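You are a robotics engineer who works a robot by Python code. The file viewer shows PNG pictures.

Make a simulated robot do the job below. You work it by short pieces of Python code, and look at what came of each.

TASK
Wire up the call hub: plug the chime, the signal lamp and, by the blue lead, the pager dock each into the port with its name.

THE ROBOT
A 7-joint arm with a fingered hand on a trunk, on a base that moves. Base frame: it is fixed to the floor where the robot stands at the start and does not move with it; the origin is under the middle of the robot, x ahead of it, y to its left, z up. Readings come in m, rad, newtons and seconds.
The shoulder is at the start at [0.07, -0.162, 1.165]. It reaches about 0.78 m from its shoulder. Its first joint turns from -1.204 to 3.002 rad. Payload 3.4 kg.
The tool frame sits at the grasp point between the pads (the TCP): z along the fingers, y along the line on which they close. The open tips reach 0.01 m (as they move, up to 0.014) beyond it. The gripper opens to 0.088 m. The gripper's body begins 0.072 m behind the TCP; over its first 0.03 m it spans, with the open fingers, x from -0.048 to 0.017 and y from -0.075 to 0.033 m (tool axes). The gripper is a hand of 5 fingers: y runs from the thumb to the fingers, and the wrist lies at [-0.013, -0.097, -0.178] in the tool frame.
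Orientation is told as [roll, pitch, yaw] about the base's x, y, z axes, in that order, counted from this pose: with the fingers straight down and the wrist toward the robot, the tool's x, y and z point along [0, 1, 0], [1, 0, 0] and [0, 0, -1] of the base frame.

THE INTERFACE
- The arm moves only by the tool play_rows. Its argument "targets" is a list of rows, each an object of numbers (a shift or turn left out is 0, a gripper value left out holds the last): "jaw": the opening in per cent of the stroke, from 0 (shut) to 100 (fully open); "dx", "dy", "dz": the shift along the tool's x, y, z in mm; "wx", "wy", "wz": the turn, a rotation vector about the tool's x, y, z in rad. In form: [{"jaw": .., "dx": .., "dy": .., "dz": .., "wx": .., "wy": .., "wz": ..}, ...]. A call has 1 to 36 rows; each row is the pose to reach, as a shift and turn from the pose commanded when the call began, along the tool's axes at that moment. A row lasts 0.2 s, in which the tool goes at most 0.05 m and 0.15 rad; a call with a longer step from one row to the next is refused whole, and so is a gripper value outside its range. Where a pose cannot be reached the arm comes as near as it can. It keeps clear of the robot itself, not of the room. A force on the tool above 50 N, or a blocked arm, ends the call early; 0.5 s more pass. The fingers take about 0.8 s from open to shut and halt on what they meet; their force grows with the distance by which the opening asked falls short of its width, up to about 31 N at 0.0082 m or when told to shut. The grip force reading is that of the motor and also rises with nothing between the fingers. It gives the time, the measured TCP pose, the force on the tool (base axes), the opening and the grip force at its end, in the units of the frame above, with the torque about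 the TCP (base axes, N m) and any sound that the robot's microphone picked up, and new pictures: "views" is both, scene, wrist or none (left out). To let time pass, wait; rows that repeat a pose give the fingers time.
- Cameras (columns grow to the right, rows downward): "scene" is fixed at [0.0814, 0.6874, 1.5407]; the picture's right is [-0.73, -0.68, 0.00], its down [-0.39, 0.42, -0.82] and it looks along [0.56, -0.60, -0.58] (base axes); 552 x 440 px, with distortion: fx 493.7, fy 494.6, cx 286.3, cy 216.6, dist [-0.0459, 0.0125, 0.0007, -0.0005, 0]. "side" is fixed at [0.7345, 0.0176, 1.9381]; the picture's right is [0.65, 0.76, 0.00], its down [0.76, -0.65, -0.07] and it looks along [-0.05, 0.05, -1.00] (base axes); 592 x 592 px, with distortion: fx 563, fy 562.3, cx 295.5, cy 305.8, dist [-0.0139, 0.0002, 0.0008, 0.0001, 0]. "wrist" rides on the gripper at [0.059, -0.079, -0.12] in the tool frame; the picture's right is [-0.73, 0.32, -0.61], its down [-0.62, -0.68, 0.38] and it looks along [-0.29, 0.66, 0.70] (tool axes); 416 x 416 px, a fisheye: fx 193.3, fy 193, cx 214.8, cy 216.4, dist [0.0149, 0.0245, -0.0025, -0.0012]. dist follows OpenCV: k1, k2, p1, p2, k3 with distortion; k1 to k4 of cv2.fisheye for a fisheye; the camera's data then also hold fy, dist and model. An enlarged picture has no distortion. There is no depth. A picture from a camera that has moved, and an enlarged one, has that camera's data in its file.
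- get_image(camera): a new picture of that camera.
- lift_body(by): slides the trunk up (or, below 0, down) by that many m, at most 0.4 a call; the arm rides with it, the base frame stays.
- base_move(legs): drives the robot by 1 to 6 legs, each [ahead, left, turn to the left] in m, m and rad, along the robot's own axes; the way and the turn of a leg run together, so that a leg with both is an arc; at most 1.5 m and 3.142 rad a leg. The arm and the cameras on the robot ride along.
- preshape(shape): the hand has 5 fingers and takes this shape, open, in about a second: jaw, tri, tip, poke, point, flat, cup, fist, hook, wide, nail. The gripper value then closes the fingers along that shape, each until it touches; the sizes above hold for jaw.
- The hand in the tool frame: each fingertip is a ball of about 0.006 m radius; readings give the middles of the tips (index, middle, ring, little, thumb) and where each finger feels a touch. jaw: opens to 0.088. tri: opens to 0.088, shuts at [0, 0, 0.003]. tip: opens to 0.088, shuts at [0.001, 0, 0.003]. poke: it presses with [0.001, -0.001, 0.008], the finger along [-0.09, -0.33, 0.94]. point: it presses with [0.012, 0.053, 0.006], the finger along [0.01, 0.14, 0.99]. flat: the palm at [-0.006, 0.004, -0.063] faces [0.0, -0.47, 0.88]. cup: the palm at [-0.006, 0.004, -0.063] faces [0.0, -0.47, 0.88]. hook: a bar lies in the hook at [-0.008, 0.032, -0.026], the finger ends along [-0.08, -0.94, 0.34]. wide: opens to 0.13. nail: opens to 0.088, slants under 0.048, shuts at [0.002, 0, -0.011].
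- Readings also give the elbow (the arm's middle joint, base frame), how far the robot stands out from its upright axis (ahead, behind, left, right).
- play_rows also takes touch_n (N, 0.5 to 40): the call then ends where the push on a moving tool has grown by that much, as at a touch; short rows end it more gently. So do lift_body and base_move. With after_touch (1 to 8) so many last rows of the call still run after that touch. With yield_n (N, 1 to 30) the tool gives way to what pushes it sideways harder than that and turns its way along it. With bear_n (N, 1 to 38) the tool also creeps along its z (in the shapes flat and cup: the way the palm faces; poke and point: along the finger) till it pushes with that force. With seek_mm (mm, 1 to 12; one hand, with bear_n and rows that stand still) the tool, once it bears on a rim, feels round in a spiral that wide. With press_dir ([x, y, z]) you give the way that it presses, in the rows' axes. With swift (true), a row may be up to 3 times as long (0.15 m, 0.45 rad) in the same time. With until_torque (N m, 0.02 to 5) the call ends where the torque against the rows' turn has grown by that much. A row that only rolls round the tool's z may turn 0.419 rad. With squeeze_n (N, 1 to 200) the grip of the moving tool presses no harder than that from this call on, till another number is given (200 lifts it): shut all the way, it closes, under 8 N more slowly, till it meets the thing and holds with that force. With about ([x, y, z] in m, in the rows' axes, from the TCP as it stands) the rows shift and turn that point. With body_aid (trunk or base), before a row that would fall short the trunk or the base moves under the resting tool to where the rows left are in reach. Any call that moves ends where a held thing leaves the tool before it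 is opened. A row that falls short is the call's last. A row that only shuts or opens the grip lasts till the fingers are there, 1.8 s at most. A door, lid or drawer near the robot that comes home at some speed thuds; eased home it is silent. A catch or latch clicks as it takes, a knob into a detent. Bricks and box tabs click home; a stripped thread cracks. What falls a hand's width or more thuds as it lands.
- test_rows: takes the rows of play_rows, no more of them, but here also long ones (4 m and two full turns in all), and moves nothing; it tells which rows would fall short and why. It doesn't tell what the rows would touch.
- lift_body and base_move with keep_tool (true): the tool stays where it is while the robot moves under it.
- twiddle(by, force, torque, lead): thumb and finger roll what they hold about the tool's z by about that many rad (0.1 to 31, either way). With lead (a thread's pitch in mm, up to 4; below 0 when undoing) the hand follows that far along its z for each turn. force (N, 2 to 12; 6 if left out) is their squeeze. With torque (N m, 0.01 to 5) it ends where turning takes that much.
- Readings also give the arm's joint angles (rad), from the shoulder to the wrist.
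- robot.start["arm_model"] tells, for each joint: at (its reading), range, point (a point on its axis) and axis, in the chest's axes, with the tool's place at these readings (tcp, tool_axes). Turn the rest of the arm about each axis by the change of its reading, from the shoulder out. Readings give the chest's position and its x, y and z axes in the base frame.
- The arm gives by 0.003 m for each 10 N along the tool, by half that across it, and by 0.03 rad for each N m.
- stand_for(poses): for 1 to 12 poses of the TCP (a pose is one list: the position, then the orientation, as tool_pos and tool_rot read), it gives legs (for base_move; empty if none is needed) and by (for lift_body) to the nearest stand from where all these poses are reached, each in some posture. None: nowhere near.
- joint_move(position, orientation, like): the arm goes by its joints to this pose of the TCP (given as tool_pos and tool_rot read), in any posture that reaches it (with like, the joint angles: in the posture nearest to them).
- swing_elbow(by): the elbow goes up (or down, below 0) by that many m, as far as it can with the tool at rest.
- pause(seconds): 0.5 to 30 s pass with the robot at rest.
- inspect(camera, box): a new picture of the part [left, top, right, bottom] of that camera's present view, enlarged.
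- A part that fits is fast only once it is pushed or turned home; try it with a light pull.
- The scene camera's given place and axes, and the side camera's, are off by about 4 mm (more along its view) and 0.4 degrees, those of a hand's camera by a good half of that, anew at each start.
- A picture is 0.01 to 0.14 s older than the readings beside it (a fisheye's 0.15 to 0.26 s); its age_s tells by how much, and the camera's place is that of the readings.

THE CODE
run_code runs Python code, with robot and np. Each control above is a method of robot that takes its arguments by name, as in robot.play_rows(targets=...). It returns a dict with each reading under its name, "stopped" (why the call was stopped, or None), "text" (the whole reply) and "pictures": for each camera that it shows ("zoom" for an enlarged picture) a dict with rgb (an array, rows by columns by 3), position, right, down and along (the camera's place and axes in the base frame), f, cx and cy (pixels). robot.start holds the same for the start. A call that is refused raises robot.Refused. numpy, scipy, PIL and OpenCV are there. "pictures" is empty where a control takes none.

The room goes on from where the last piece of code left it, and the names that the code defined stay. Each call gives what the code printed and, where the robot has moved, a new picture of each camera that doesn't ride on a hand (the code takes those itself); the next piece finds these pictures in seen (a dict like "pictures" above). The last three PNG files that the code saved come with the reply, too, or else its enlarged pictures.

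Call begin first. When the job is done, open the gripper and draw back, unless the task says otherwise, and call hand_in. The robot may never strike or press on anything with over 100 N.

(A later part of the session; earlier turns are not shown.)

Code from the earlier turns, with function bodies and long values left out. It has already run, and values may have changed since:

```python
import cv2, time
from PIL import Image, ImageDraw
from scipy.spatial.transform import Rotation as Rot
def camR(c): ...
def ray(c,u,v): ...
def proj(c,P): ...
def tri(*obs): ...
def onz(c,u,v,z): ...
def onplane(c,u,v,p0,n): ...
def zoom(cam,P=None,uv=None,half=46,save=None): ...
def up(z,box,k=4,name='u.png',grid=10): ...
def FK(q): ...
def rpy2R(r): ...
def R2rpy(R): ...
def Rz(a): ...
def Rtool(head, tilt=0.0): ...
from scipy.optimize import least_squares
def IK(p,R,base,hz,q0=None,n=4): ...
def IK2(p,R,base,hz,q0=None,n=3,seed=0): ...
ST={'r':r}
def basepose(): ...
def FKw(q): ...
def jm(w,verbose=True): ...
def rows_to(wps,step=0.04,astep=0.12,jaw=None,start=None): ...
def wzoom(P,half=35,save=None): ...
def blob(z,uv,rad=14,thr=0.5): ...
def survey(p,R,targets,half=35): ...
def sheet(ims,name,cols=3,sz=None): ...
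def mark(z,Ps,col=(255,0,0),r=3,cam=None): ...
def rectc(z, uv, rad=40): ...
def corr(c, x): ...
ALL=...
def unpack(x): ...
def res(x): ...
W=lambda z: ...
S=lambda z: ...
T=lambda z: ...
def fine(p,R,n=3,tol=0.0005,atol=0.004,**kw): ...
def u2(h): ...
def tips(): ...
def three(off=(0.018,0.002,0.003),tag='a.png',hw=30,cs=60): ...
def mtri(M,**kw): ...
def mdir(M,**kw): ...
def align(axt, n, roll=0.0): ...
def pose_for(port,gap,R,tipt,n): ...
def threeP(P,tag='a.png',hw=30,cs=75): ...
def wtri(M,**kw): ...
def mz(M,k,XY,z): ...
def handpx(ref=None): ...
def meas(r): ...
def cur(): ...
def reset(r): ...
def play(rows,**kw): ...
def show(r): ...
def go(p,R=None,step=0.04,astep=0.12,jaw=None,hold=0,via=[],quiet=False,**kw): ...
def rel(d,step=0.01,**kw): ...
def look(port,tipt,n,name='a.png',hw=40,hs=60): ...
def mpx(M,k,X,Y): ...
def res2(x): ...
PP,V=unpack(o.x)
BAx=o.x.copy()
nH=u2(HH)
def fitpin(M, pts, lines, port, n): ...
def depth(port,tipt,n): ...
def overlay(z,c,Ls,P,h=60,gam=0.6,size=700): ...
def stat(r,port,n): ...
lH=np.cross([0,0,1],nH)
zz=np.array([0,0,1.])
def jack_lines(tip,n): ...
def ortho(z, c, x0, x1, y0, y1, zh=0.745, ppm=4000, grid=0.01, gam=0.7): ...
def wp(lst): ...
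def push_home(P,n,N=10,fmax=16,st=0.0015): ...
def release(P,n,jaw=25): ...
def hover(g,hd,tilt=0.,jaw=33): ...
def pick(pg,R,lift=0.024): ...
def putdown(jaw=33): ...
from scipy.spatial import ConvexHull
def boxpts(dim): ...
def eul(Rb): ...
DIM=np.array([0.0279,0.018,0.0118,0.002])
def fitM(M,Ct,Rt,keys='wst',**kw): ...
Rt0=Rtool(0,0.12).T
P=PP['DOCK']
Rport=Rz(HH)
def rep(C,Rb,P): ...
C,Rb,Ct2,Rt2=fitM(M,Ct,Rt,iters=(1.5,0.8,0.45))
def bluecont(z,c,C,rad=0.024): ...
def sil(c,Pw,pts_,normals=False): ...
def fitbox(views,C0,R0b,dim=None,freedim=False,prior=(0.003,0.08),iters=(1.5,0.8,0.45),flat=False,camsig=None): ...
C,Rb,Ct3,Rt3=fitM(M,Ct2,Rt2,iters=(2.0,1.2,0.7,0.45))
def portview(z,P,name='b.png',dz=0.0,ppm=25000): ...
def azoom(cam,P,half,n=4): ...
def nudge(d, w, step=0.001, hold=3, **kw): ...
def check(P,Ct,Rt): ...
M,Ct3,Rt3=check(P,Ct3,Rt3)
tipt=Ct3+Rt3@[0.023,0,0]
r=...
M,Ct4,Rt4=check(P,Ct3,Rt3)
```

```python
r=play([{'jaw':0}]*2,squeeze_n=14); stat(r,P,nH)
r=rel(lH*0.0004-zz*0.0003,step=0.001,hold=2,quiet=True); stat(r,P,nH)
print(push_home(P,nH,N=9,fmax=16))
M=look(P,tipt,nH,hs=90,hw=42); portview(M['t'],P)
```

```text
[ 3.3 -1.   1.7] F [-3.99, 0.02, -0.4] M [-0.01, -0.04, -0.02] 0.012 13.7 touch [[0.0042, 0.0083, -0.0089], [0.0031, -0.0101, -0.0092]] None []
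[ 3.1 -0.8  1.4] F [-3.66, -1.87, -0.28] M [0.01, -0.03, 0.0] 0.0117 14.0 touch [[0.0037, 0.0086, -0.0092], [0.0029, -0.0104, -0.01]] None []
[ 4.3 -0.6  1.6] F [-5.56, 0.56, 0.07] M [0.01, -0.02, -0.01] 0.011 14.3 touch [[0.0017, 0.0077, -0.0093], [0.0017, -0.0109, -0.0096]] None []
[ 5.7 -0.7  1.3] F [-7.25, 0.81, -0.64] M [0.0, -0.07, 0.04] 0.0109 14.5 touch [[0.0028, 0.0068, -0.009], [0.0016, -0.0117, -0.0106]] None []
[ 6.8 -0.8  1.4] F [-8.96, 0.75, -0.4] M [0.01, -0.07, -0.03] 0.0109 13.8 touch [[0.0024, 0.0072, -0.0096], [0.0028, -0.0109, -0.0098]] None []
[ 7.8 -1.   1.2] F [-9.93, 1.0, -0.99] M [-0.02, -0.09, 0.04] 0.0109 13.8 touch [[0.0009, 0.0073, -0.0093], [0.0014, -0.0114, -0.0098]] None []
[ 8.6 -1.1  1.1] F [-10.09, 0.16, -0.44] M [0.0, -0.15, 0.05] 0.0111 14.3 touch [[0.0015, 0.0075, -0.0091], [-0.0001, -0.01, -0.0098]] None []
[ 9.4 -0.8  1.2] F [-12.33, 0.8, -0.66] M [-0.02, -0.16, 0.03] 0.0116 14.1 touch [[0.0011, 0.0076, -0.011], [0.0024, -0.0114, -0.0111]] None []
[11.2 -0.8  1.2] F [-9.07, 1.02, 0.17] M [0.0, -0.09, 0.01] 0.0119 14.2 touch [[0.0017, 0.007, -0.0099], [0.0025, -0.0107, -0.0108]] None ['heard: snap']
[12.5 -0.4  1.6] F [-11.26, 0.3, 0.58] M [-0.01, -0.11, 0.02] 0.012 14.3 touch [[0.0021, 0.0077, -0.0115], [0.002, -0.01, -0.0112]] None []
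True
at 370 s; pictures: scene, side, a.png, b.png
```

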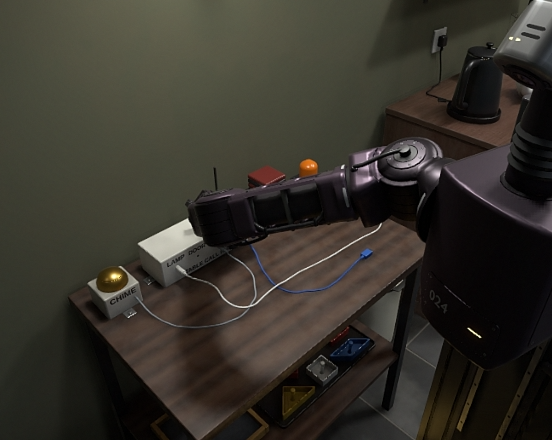

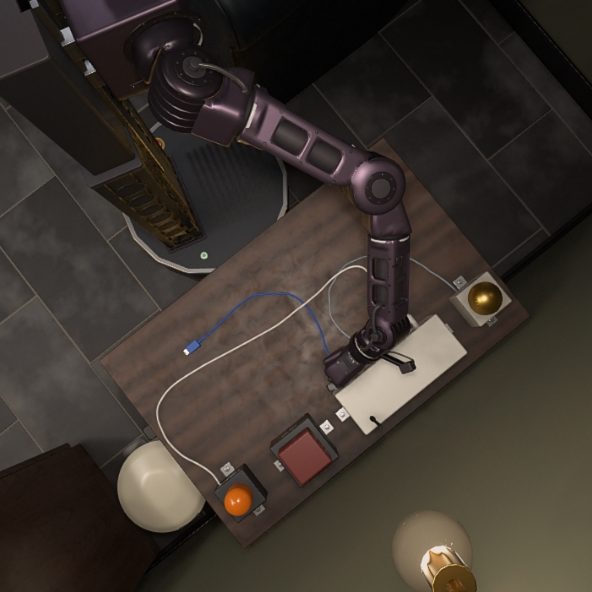

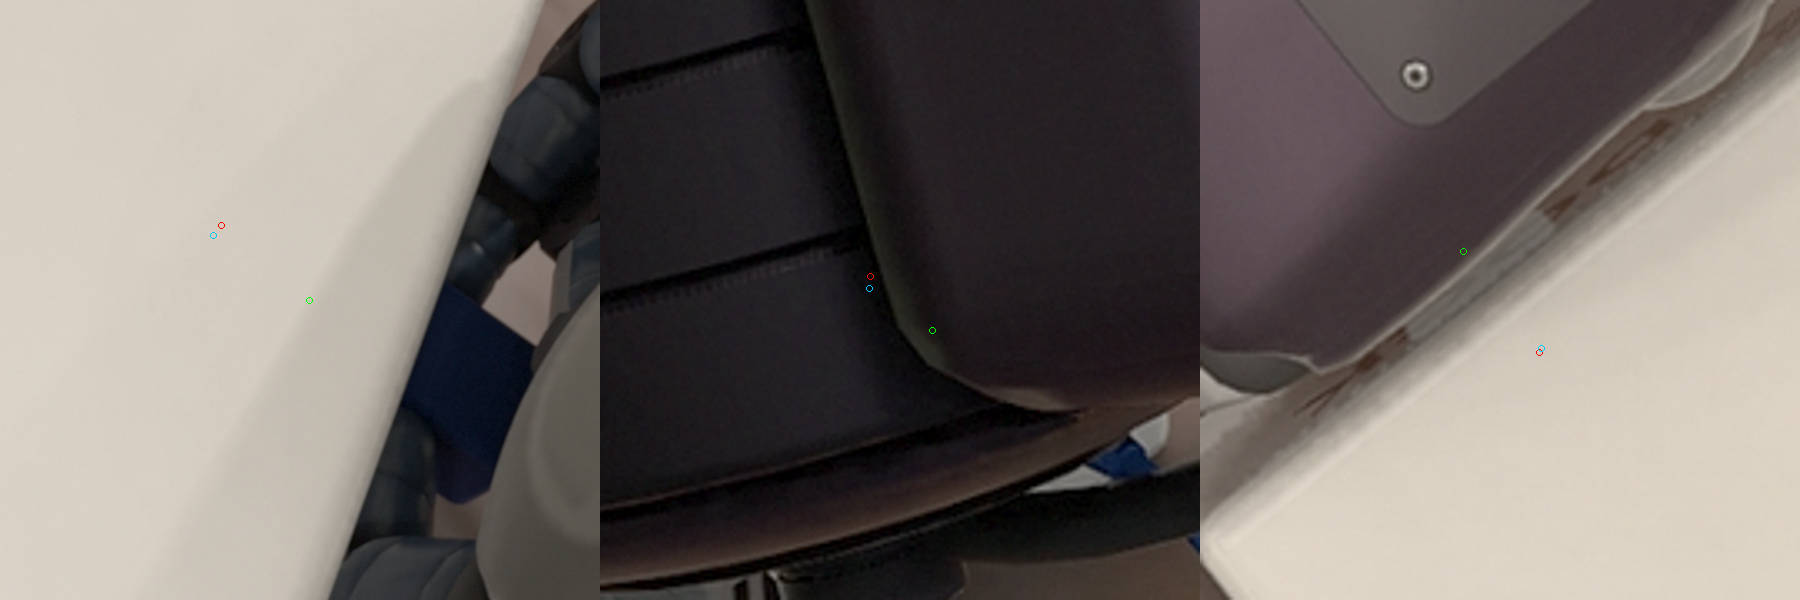

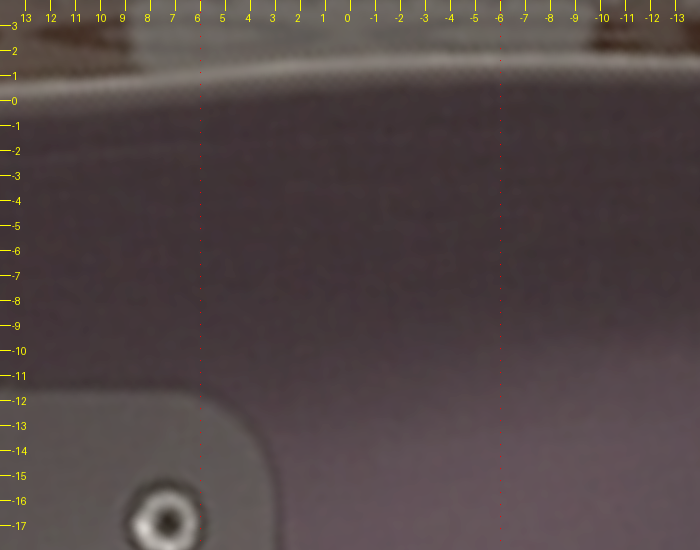

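```python
r=rel(nH*0.0012,step=0.001,hold=2,quiet=True); stat(r,P,nH)
release(P,nH,jaw=29)
r=go((0.75,-0.02,0.85),Rtool(0.5,0.05),step=0.02,astep=0.08,quiet=True)
r=go((0.70,-0.08,0.86),Rtool(1.2,0.0),step=0.02,astep=0.08,hold=1); print(r['joint angles'],r['elbow'])
zs=zoom('scene',P=P+[0,0.02,0],half=46,save='a.png'); zt=zoom('side',P=P,half=49); portview(zt,P)
sd=robot.get_image(camera='side')['pictures']['side']
ortho(sd,T(sd),0.47,0.98,-0.38,0.46,ppm=1400,grid=0.05).save('c.png')
```

```text
[13.4 -0.1  2.1] F [-12.81, -0.02, -0.63] M [0.01, -0.15, 0.03] 0.012 14.2 touch [[0.0023, 0.0079, -0.0101], [0.0027, -0.01, -0.0107]] None []
[12.1  0.1  2.4] F [-13.23, -0.19, -0.18] M [0.0, -0.14, 0.01] 0.012 14.3 touch [[0.0016, 0.0079, -0.0101], [0.0016, -0.0098, -0.0106]] None []
[10.9  0.3  2.6] F [-9.84, 0.76, 0.1] M [-0.01, -0.1, 0.0] 0.012 14.1 touch [[0.0017, 0.0078, -0.0099], [0.0024, -0.0094, -0.011]] None []
[9.7 0.3 2.3] F [-5.59, 0.52, -0.01] M [0.06, -0.06, 0.06] 0.012 13.4 touch [[0.0022, 0.0072, -0.0103], [0.0029, -0.0107, -0.0113]] None []
[8.6 0.3 2.1] F [-3.25, -1.41, -0.45] M [0.01, -0.05, 0.01] 0.012 13.7 touch [[0.0015, 0.0087, -0.0101], [0.0031, -0.0106, -0.0115]] None []
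[7.5 0.3 1.9] F [0.83, -1.96, -0.15] M [0.03, 0.01, 0.05] 0.0121 6.7 touch [[0.002, 0.0082, -0.0093], [0.0028, -0.009, -0.0106]] None []
[6.9 0.2 1.7] F [-0.09, -1.55, -2.05] M [0.07, 0.06, 0.01] 0.0114 12.6 touch [[0.0017, 0.0068, -0.0105], [0.0044, -0.0103, -0.0106]] None []
[5.9 0.3 1.5] F [6.87, -0.67, -1.45] M [0.02, 0.07, 0.05] 0.011 14.0 touch [[0.0026, 0.0072, -0.0094], [0.0039, -0.0099, -0.0101]] None []
[7.1 0.4 1.2] F [4.4, -0.12, -0.87] M [0.05, 0.03, 0.03] 0.011 13.8 touch [[0.0033, 0.0069, -0.0096], [0.0037, -0.0108, -0.0111]] None []
[7.1 0.4 1.2] F [1.16, -0.34, 0.08] M [0.04, 0.02, 0.01] 0.026 0.0 touch [] None []
[-0.5  0.4  5.4] F [0.3, 0.3, 0.3] M [0.03, 0.0, -0.02] 0.0254 0.0 touch [] None []
[-21.5   1.   55.4] F [-0.5, -0.3, 0.5] M [-0.02, -0.01, 0.01] 0.0254 0.1 touch [] None []
t 386.1 stop: None est [ 0.7338 -0.0399  0.8527] pos [0.7338, -0.0399, 0.8527] rot [0.026, -0.007, -0.829] F [0.0, -0.1, -0.4] M [-0.05, 0.03, 0.03] open 0.0254 grip 0.0 touch None
[2.953, 1.112, 1.595, 2.082, -2.868, 0.642, 0.337] [0.6506, 0.0687, 1.2911]
at 386 s; pictures: scene, side, a.png, b.png, c.png
```

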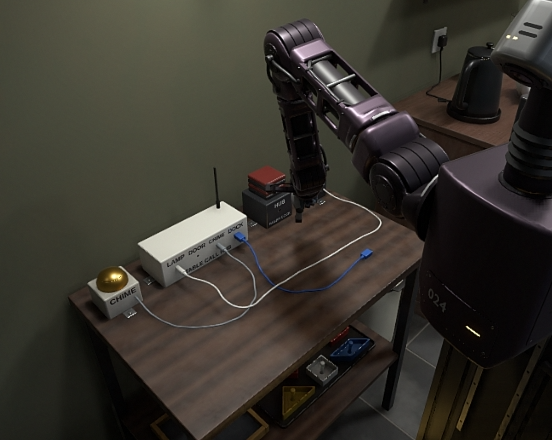

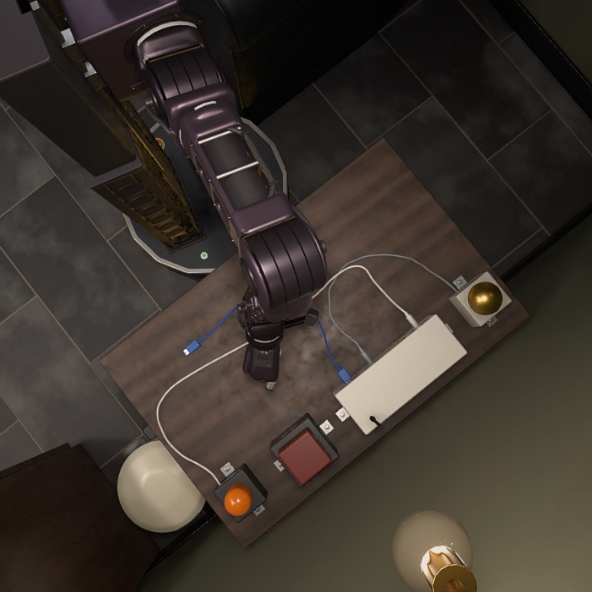

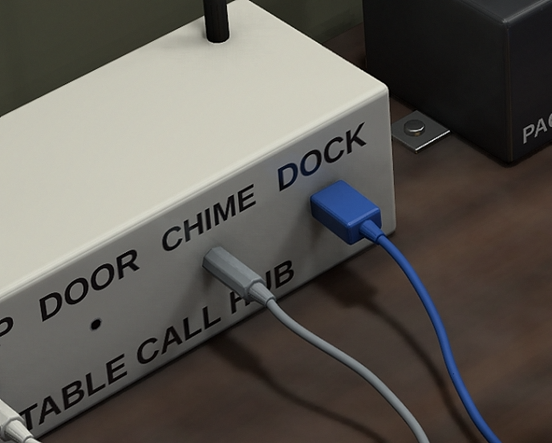

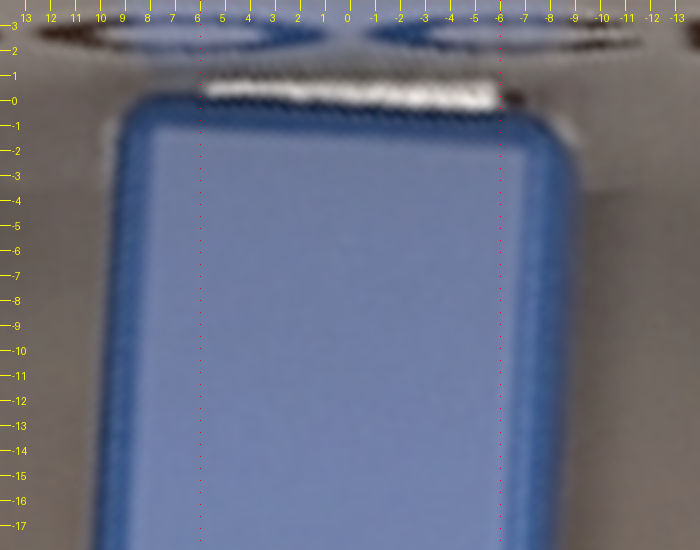

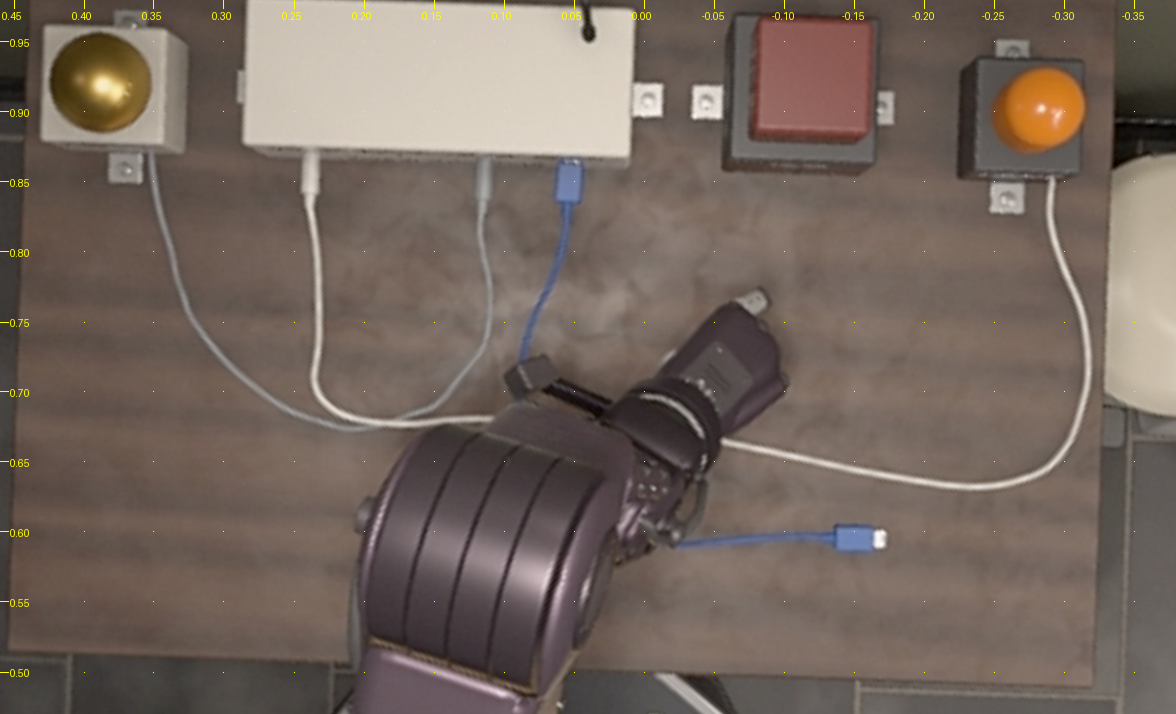

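```python
print(ST['r']['text'])
b,hz=basepose()
for p,R in [((0.597,-0.147,0.735),Rtool(-1.606,0.12)),((0.70,-0.12,0.78),Rtool(-0.8,0.12)),((0.84,-0.104,0.77),Rtool(-0.03,0.12))]:
  for h in (hz-0.08,hz,hz+0.1):
    for q0 in ([1.3,0.8,2.2,1.5,-2,-1,2],[1.3,0.8,2.2,1.5,1,1,-1]):
        q,e,m,el=IK2(p,R,b,h,q0=q0,n=1); print(p,round(h,2),q.round(2),round(e,4),round(m,2),el.round(2))
```

```text
t: 386.1
tool_pos: [0.7338, -0.0399, 0.8527]
tool_rot: [0.026, -0.007, -0.829]
contact_force: [0.0, -0.1, -0.4]
moment: [-0.05, 0.03, 0.03]
opening: 0.0254
grip_force: 0.0
shape: nail
fingertips: [[0.0023, 0.0189, -0.0102], [-0.0068, -0.0035, -0.0392], [-0.0215, -0.006, -0.0462], [-0.03, -0.0066, -0.0522], [0.0005, -0.0195, -0.0115]]
joint angles: [2.953, 1.112, 1.595, 2.082, -2.868, 0.642, 0.337]
elbow: [0.6506, 0.0687, 1.2911]
out of reach, approached as far as the arm can: row 4 (row 4: joint 1, 5 at its end (1 is at the shoulder); short by 0.009 m and 0.07 rad)
joints allow a turn about the tool's z of: [0.524, 0.0]
trunk travel left (down, up): [-0.667, 0.273]
robot x, y, heading: [0.1918, 0.1097, 1.284]
stands out: [0.261, 0.261, 0.261, 0.611]
chest position: [0.1953, 0.1091, 1.1807]
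chest axes: [[0.2889, 0.9574, 0.0001], [-0.9574, 0.2889, 0.0026], [0.0025, -0.0008, 1.0]]
(0.597, -0.147, 0.735) 1.1 [ 1.83  1.4   2.11  1.54 -2.55 -0.88  2.23] 0.0 0.31 [0.67 0.07 1.09]
(0.597, -0.147, 0.735) 1.1 [ 2.27  1.43  1.76  1.54  0.45  0.84 -0.82] 0.0 0.57 [0.67 0.06 1.11]
(0.597, -0.147, 0.735) 1.18 [ 0.43  0.81  2.57  1.3  -1.57 -1.41  2.01] 0.0577 0.0 [0.61 0.12 0.99]
(0.597, -0.147, 0.735) 1.18 [ 2.42  1.66  1.84  1.3   0.16  0.79 -0.53] 0.0 0.55 [0.65 0.01 1.14]
(0.597, -0.147, 0.735) 1.28 [ 0.06  0.63  2.57  0.76 -1.2  -1.41  2.39] 0.0439 0.0 [0.55 0.06 1.04]
(0.597, -0.147, 0.735) 1.28 [ 0.06  0.63  2.57  0.76  1.94  1.41 -0.75] 0.0442 0.0 [0.55 0.06 1.04]
(0.7, -0.12, 0.78) 1.1 [ 1.18  0.87  2.12  1.64 -1.9  -0.99  1.33] 0.0 0.42 [0.66 0.21 1.02]
(0.7, -0.12, 0.78) 1.1 [ 1.92  1.1   2.    1.64  0.43  0.58 -1.31] 0.0 0.56 [0.68 0.16 1.13]
(0.7, -0.12, 0.78) 1.18 [ 0.75  0.72  2.28  1.45 -1.62 -1.15  1.44] 0.0 0.26 [0.62 0.2  1.01]
(0.7, -0.12, 0.78) 1.18 [ 0.81  0.76  2.32  1.45  1.45  1.08 -1.69] 0.0 0.25 [0.63 0.2  1.02]
(0.7, -0.12, 0.78) 1.28 [ 0.33  0.55  2.23  1.06 -1.29 -1.29  1.78] 0.0 0.13 [0.56 0.14 1.04]
(0.7, -0.12, 0.78) 1.28 [ 0.37  0.57  2.27  1.06  1.79  1.25 -1.37] 0.0 0.17 [0.57 0.14 1.04]
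(0.84, -0.104, 0.77) 1.1 [ 0.87  0.81  2.03  1.33 -1.45 -0.97  0.78] 0.0 0.45 [0.64 0.2  0.97]
(0.84, -0.104, 0.77) 1.1 [ 1.88  1.15  2.14  1.33  0.18  0.33 -1.64] 0.0 0.43 [0.68 0.14 1.12]
(0.84, -0.104, 0.77) 1.18 [ 0.42  0.67  1.98  1.1  -1.13 -1.1   1.07] 0.0 0.31 [0.6  0.15 0.97]
(0.84, -0.104, 0.77) 1.18 [ 0.5   0.7   2.06  1.1   1.91  1.03 -2.11] 0.0 0.39 [0.61 0.16 0.98]
(0.84, -0.104, 0.77) 1.28 [-0.01  0.74  1.56  0.44 -0.7  -1.01  1.69] 0.0 0.4 [0.59 0.06 1.07]
(0.84, -0.104, 0.77) 1.28 [ 0.11  0.76  1.92  0.43  2.05  0.92 -1.53] 0.0 0.4 [0.6  0.07 1.07]
at 386 s; pictures: none, as the robot has not moved
```

```python
r=go((0.69,-0.03,0.89),Rtool(0.0,0.0),step=0.02,astep=0.08,hold=1); print(r['joint angles'],r['elbow'])
b,hz=basepose()
pt,Rt_=(0.67,-0.06,0.89),Rtool(-0.3,0.05)
q,e,m,el=IK2(pt,Rt_,b,hz,q0=[2.3,1.1,1.9,1.9,0.2,0.3,-1.5],n=1); print(q,e,m,el)
qa=np.array(r['joint angles'])
for s in np.linspace(0,1,7):
    a,B,el,wr=FKw(qa+(q-qa)*s); print(a.round(3),R2rpy(B).round(2))
```

```text
t 388.7 stop: None est [ 0.6901 -0.0311  0.8916] pos [0.6902, -0.0318, 0.8926] rot [0.001, -0.001, -1.577] F [-0.5, 0.3, 0.7] M [0.01, -0.01, 0.0] open 0.0254 grip 0.0 touch None
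[2.466, 0.883, 1.918, 2.11, -1.604, 0.255, -0.014] [0.6428, 0.1659, 1.3108]
[ 2.2072  0.885   1.922   2.0777  0.0313  0.111  -1.3467] 1.9632222727415084e-16 0.435572744421445 [0.6572 0.1955 1.2768]
[ 0.691 -0.032  0.894] [ 0.   -0.   -1.58]
[ 0.679 -0.038  0.893] [-0.03 -0.01 -1.65]
[ 0.67  -0.042  0.892] [-0.04 -0.01 -1.71]
[ 0.665 -0.045  0.891] [-0.04 -0.01 -1.76]
[ 0.664 -0.049  0.89 ] [-0.02 -0.   -1.81]
[ 0.666 -0.053  0.889] [ 0.01  0.   -1.84]
[ 0.67 -0.06  0.89] [ 0.05  0.   -1.87]
at 389 s; pictures: scene, side
```

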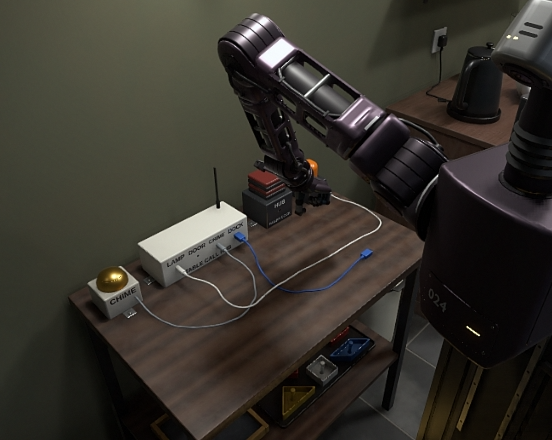

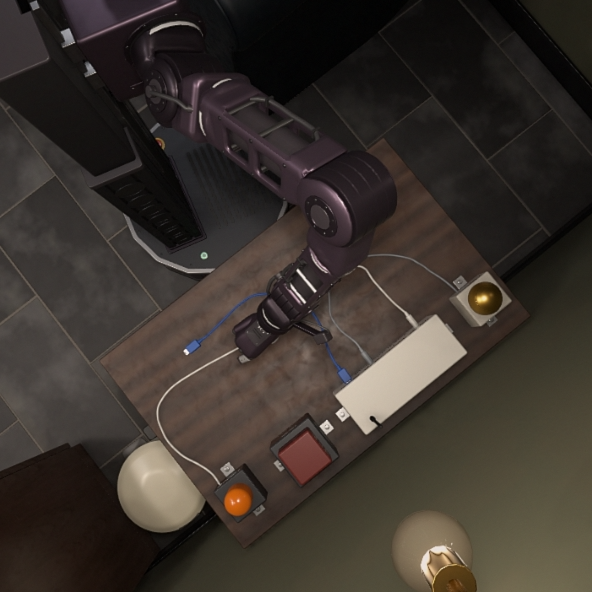

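```python
ztB=zoom('side',P=(0.597,-0.15,0.746),half=49); zsB=zoom('scene',P=(0.597,-0.15,0.746),half=46)
CB,RB,_,sh=fitbox([(zsB,S(zsB)),(ztB,T(ztB))],np.array([0.5975,-0.1502,0.7445]),Rz(-1.606),flat=True); print(CB,eul(RB),sh)
jm(q); reset(ST['r'])
hdB=eul(RB)[2]; gB=CB-0.003*u2(hdB); Rg=Rtool(hdB,0.12); pg=gB-Rg@np.array([0.0018,-0.001,-0.011])
rows=rows_to([((pg[0],pg[1],0.80),Rg),((pg[0],pg[1],0.733),Rg),((pg[0],pg[1],0.78),Rg),((0.70,-0.125,0.78),Rtool(-0.8,0.12)),((0.79,-0.104,0.775),Rtool(-0.03,0.12)),((0.845,-0.104,0.77),Rtool(-0.03,0.12))],step=0.04,astep=0.15)
print(len(rows),robot.test_rows(targets=rows)['text'])
```

```text
sigma [0.0003 0.0004 0.0006 0.0001 0.0001 0.0052] [208, 186]
[ 0.597  -0.1495  0.7443] [-0.   -0.   -1.59] [ 0.7957 -0.0021  0.7981  0.1715]
ok None [0.6689, -0.0598, 0.8905] [2.231, 0.883, 1.908, 2.079, -0.047, 0.113, -1.281] [0.4, 0.0, -0.2] [0.1942, 0.1087, 1.1792]
27 every row is in reach
fingertips at the last pose, as now bent (base frame): [[0.846, -0.124, 0.78], [0.835, -0.102, 0.809], [0.82, -0.098, 0.813], [0.81, -0.097, 0.818], [0.847, -0.085, 0.781]]
at 391 s; pictures: scene, side, fit.png
```

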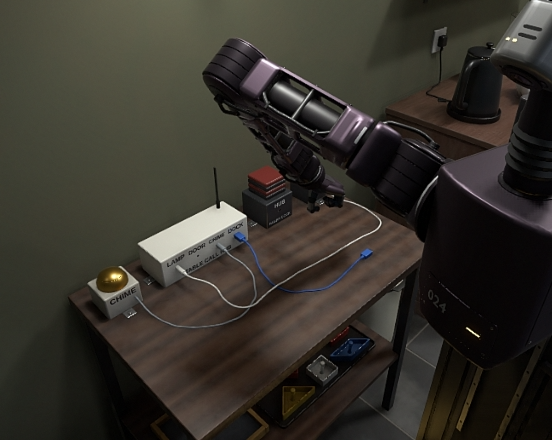

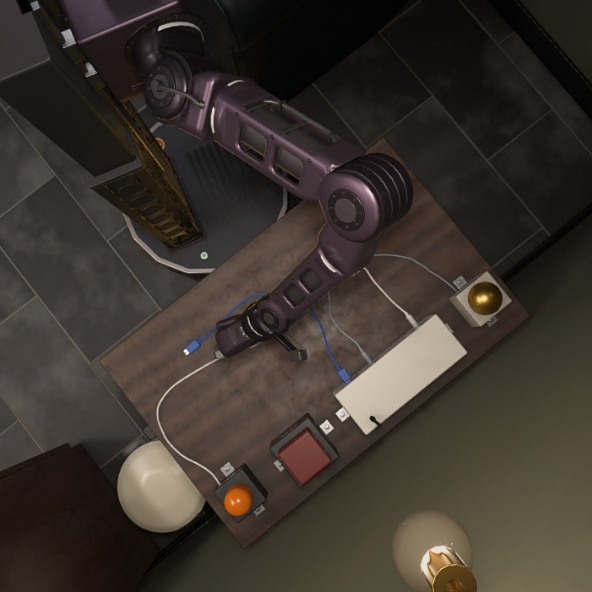

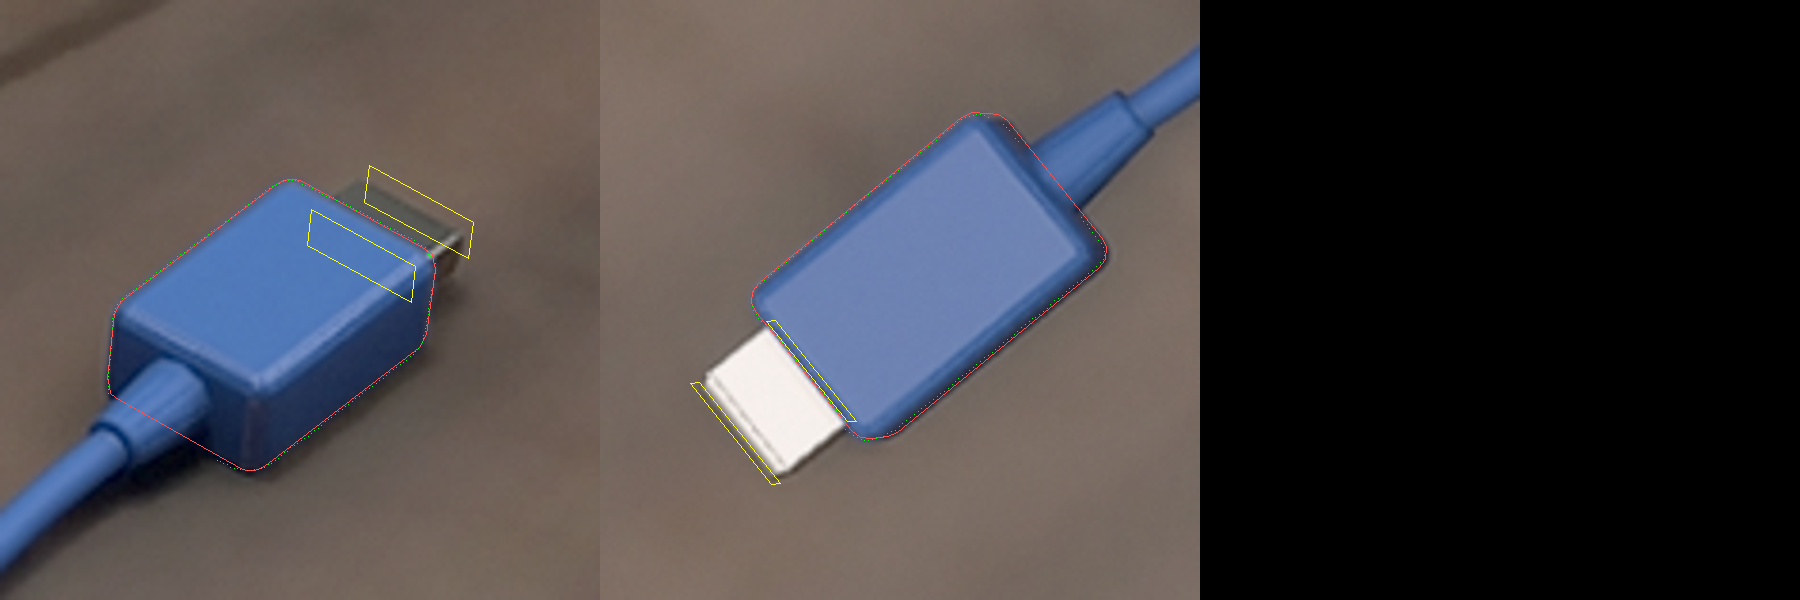

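```python
r=go((0.61,-0.13,0.83),Rtool(-1.3,0.1),step=0.02,astep=0.08,quiet=True)
pg,Rg=hover(gB,hdB,0.12,jaw=31)
M=threeP(gB+[0.012,0,0],hw=55,cs=100)
```

```text
t 397.1 stop: None est [ 0.5965 -0.1452  0.7562] pos [0.5969, -0.1444, 0.7564] rot [0.119, 0.003, 3.123] F [0.15, -0.06, 0.06] M [-0.01, -0.05, -0.02] open 0.0274 grip 0.1 touch None
[2.274, 1.574, 1.929, 1.396, 0.237, 0.778, -0.609] [0.6595, 0.0259, 1.1526]
at 397 s; pictures: scene, side, a.png
```

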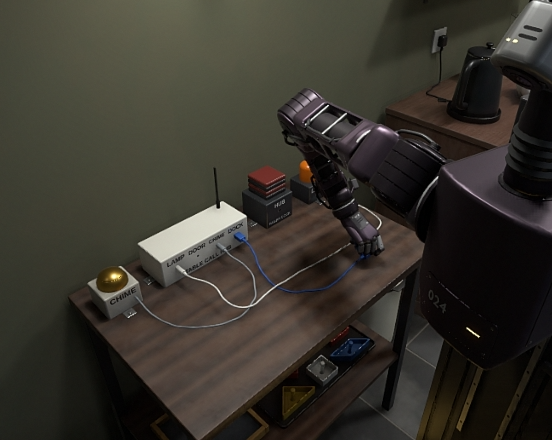

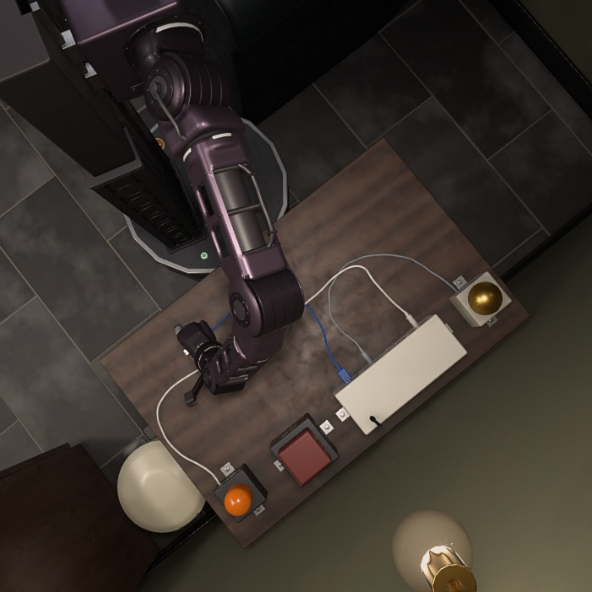

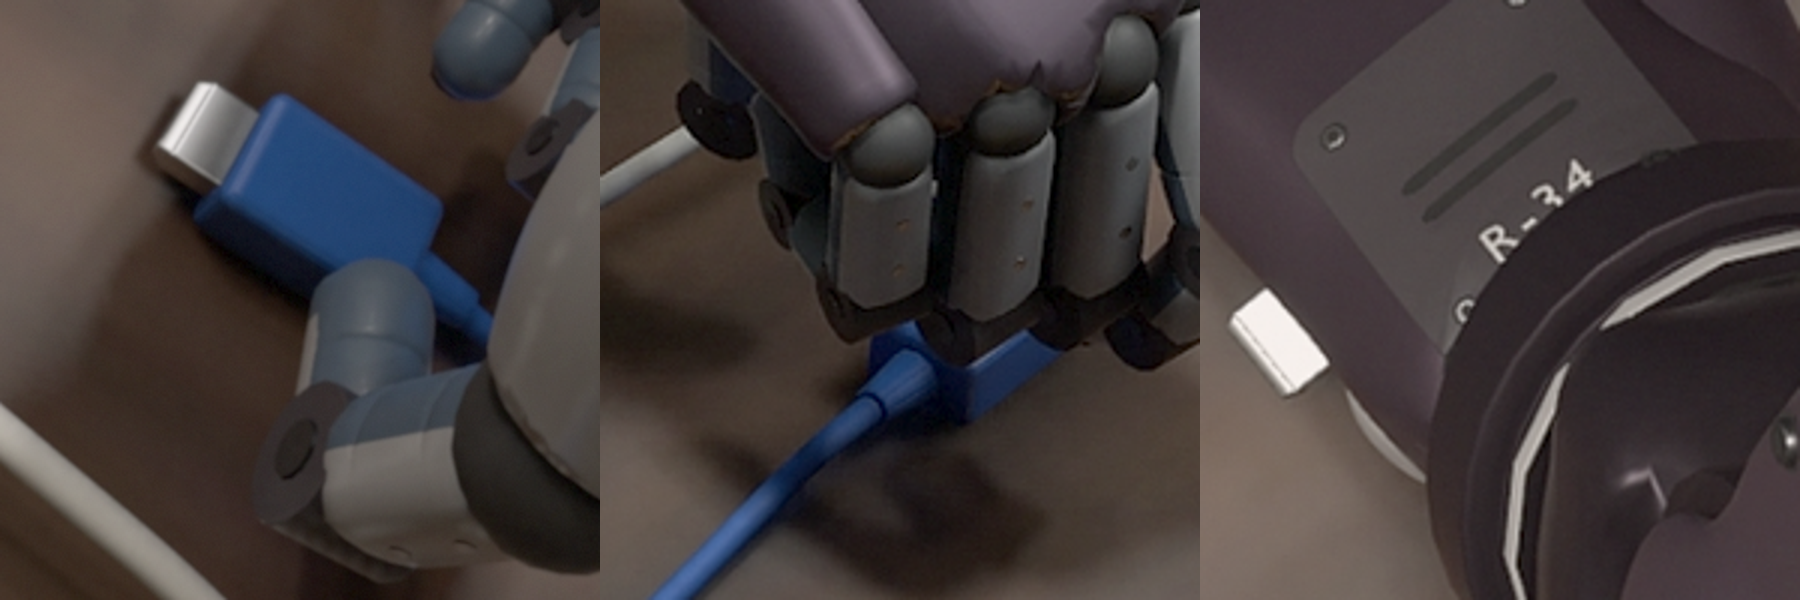

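```python
ok=pick(pg,Rg,lift=0.04)
if ok:
    r=play([{'jaw':0}]*2,squeeze_n=10); show(r)
    r=go((0.69,-0.125,0.785),Rtool(-0.85,0.12),step=0.01,astep=0.06)
    if not r['stopped']: r=go((0.775,-0.104,0.776),Rtool(-0.05,0.12),step=0.008,astep=0.06,hold=3)
    print(r['joint angles'],r['elbow'])
```

```text
t 400.7 stop: stopped in row 9: the force on the tool changed by as much as was asked; the commanded pose now lies on the row's line, as far along as the tool got est [ 0.5971 -0.1471  0.7353] pos [0.5971, -0.1471, 0.7353] rot [0.121, -0.005, 3.124] F [0.2, 0.5, -0.6] M [0.0, 0.01, 0.03] open 0.0275 grip 0.1 touch None
t 403.3 stop: None est [ 0.5971 -0.1474  0.7344] pos [0.5971, -0.1474, 0.7344] rot [0.123, -0.006, 3.124] F [0.16, 0.2, 2.64] M [0.02, 0.01, -0.03] open 0.0144 grip 4.6 touch [[0.0021, 0.0094, -0.0075], None, None, None, [0.0006, -0.0106, -0.0096]]
[[0.003, 0.0122, -0.0106], [-0.0068, -0.0029, -0.0463], [-0.021, -0.006, -0.0502], [-0.0299, -0.0072, -0.0558], [0.0026, -0.0154, -0.0121]]
t 404.9 stop: None est [ 0.5961 -0.1478  0.7745] pos [0.5953, -0.1482, 0.7746] rot [0.125, -0.006, 3.125] F [-0.1, 0.5, -0.2] M [-0.03, 0.04, 0.01] open 0.014 grip 4.8 touch [[0.0023, 0.0081, -0.0092], None, None, None, [0.002, -0.0093, -0.0113]]
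[[0.0031, 0.0117, -0.0103], [-0.007, -0.0014, -0.0472], [-0.0211, -0.0053, -0.0532], [-0.0308, -0.0056, -0.0568], [0.0026, -0.0154, -0.0121]]
t 405.5 stop: None est [ 0.5961 -0.1478  0.7745] pos [0.596, -0.1477, 0.7742] rot [0.123, -0.006, 3.125] F [0.07, -0.33, -0.29] M [0.04, -0.02, 0.02] open 0.0129 grip 10.3 touch [[0.0011, 0.008, -0.0086], None, None, None, [0.0015, -0.0103, -0.0106]]
t 408.6 stop: None est [ 0.6909 -0.1245  0.7844] pos [0.6916, -0.1241, 0.784] rot [0.122, 0.005, -2.427] F [-0.5, -0.7, -0.3] M [0.02, 0.03, -0.03] open 0.0127 grip 10.0 touch [[0.0009, 0.0077, -0.0078], None, None, None, [0.0007, -0.01, -0.0096]]
t 412.0 stop: None est [ 0.7748 -0.1041  0.7758] pos [0.7747, -0.1041, 0.7756] rot [0.119, 0.003, -1.625] F [0.08, 0.28, -0.16] M [-0.01, -0.02, 0.01] open 0.0121 grip 9.5 touch [[0.0003, 0.0076, -0.0075], None, None, None, [0.0017, -0.0099, -0.0095]]
[1.74, 1.244, 2.442, 1.484, -0.948, 0.14, -0.52] [0.6782, 0.1244, 1.1727]
at 412 s; pictures: scene, side
```

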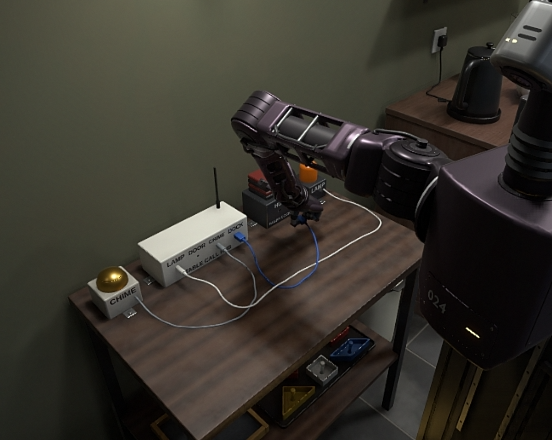

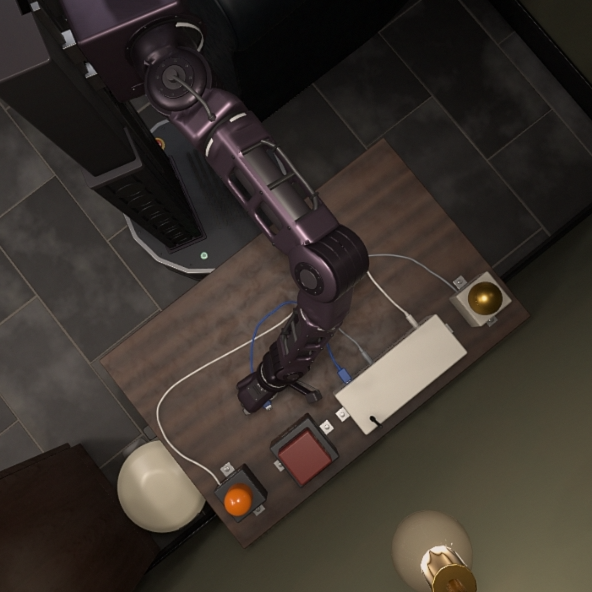

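```python
P=PP['HUBP']
zport=azoom('side',P,49,3); portview(zport,P,'c.png')
M,Ct,Rt=check(P,np.array([0.004,-0.0018,-0.0088]),Rt0)
```

```text
sigma [0.0002 0.0003 0.0003 0.0148 0.0096 0.0079] [140, 89, 135]
C [ 0.7789 -0.102   0.7855] rpy [ 0.0988 -0.0528 -0.137 ] tool [ 0.0051 -0.0023 -0.0092] shifts [-0.5  -0.47 -0.   -0.05 -0.11 -0.18]
tip off (along,left,up) mm [-54.72  -2.89   7.19] roll,pitch(down+),yaw [ 0.099 -0.053 -0.104]
at 412 s; pictures: c.png, fit.png, b.png
```

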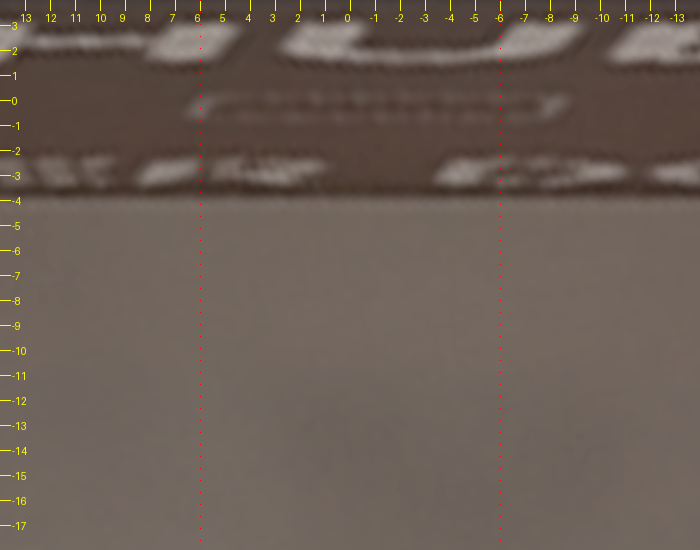

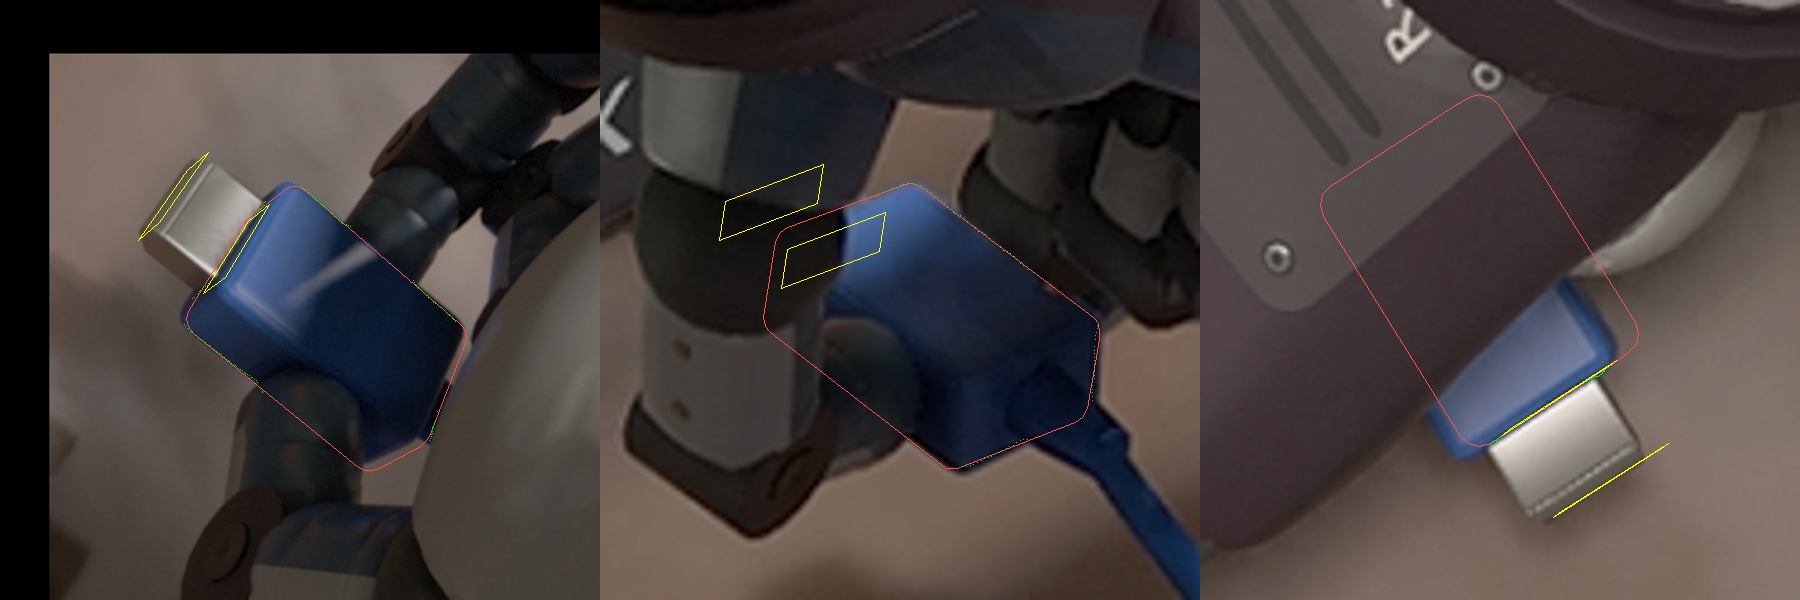

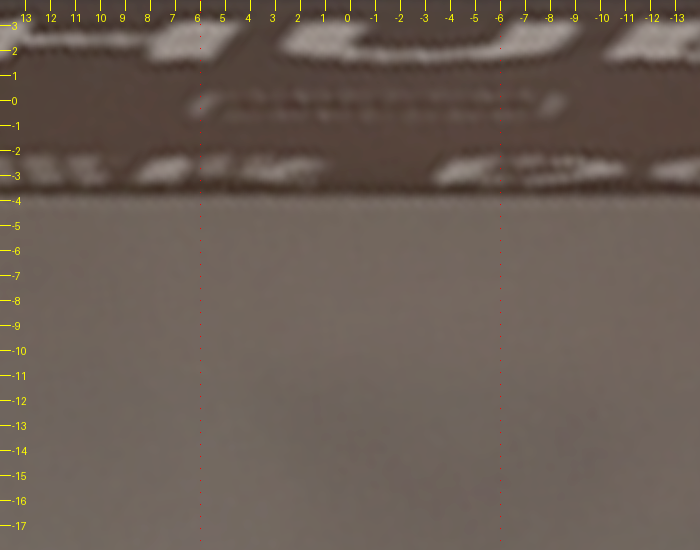

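```python
for nm,off in [('HUBP',(-0.0002,-0.00115)),('DOCK',(0.0001,-0.00045)),('LAMP',(-0.0001,0.0003))]:
    Q=PP[nm]+nH*off[0]+lH*off[1]; ALL.append(('t',-1,nm,zport,proj(T(zport),Q)))
o=least_squares(res2,BAx,x_scale=0.001); XW,XS,XT=o.x[:6],o.x[6:12],o.x[12:18]
PP,V=unpack(o.x); HH=o.x[21]; BAx=o.x.copy(); nH=u2(HH); lH=np.cross(zz,nH); Rport=Rz(HH); Bm=Rport.T
print(XW,XS,XT,HH,o.cost,PP['HUBP'],PP['DOCK']); P=PP['HUBP']
portview(zport,P,'c.png')
C,Rb,Ct,Rt=fitM(M,np.array([0.0045,-0.0005,-0.0088]),Rt,iters=(3,2,1.2,0.7,0.45,0.4)); rep(C,Rb,P)
```

```text
[ 0.0004 -0.0003 -0.0047 -0.0005  0.0033 -0.0032] [-0.0073  0.0033  0.003   0.0009  0.0012  0.0013] [ 0.0058  0.0024  0.0021 -0.0014 -0.0046  0.0002] -0.032504848525147796 37.35648495561327 [ 0.8565 -0.1041  0.7799] [0.8615 0.0512 0.7801]
sigma [0.0002 0.0002 0.0003 0.0143 0.01   0.0069] [171, 86, 303]
C [ 0.7796 -0.1034  0.7839] rpy [-0.0183 -0.0506 -0.138 ] tool [ 0.0057 -0.0009 -0.0075] shifts [-0.55 -0.7   0.58  0.17  0.32  0.02]
tip off (along,left,up) mm [-54.05  -4.19   5.24] roll,pitch(down+),yaw [-0.018 -0.051 -0.106]
at 412 s; pictures: c.png, fit.png
```

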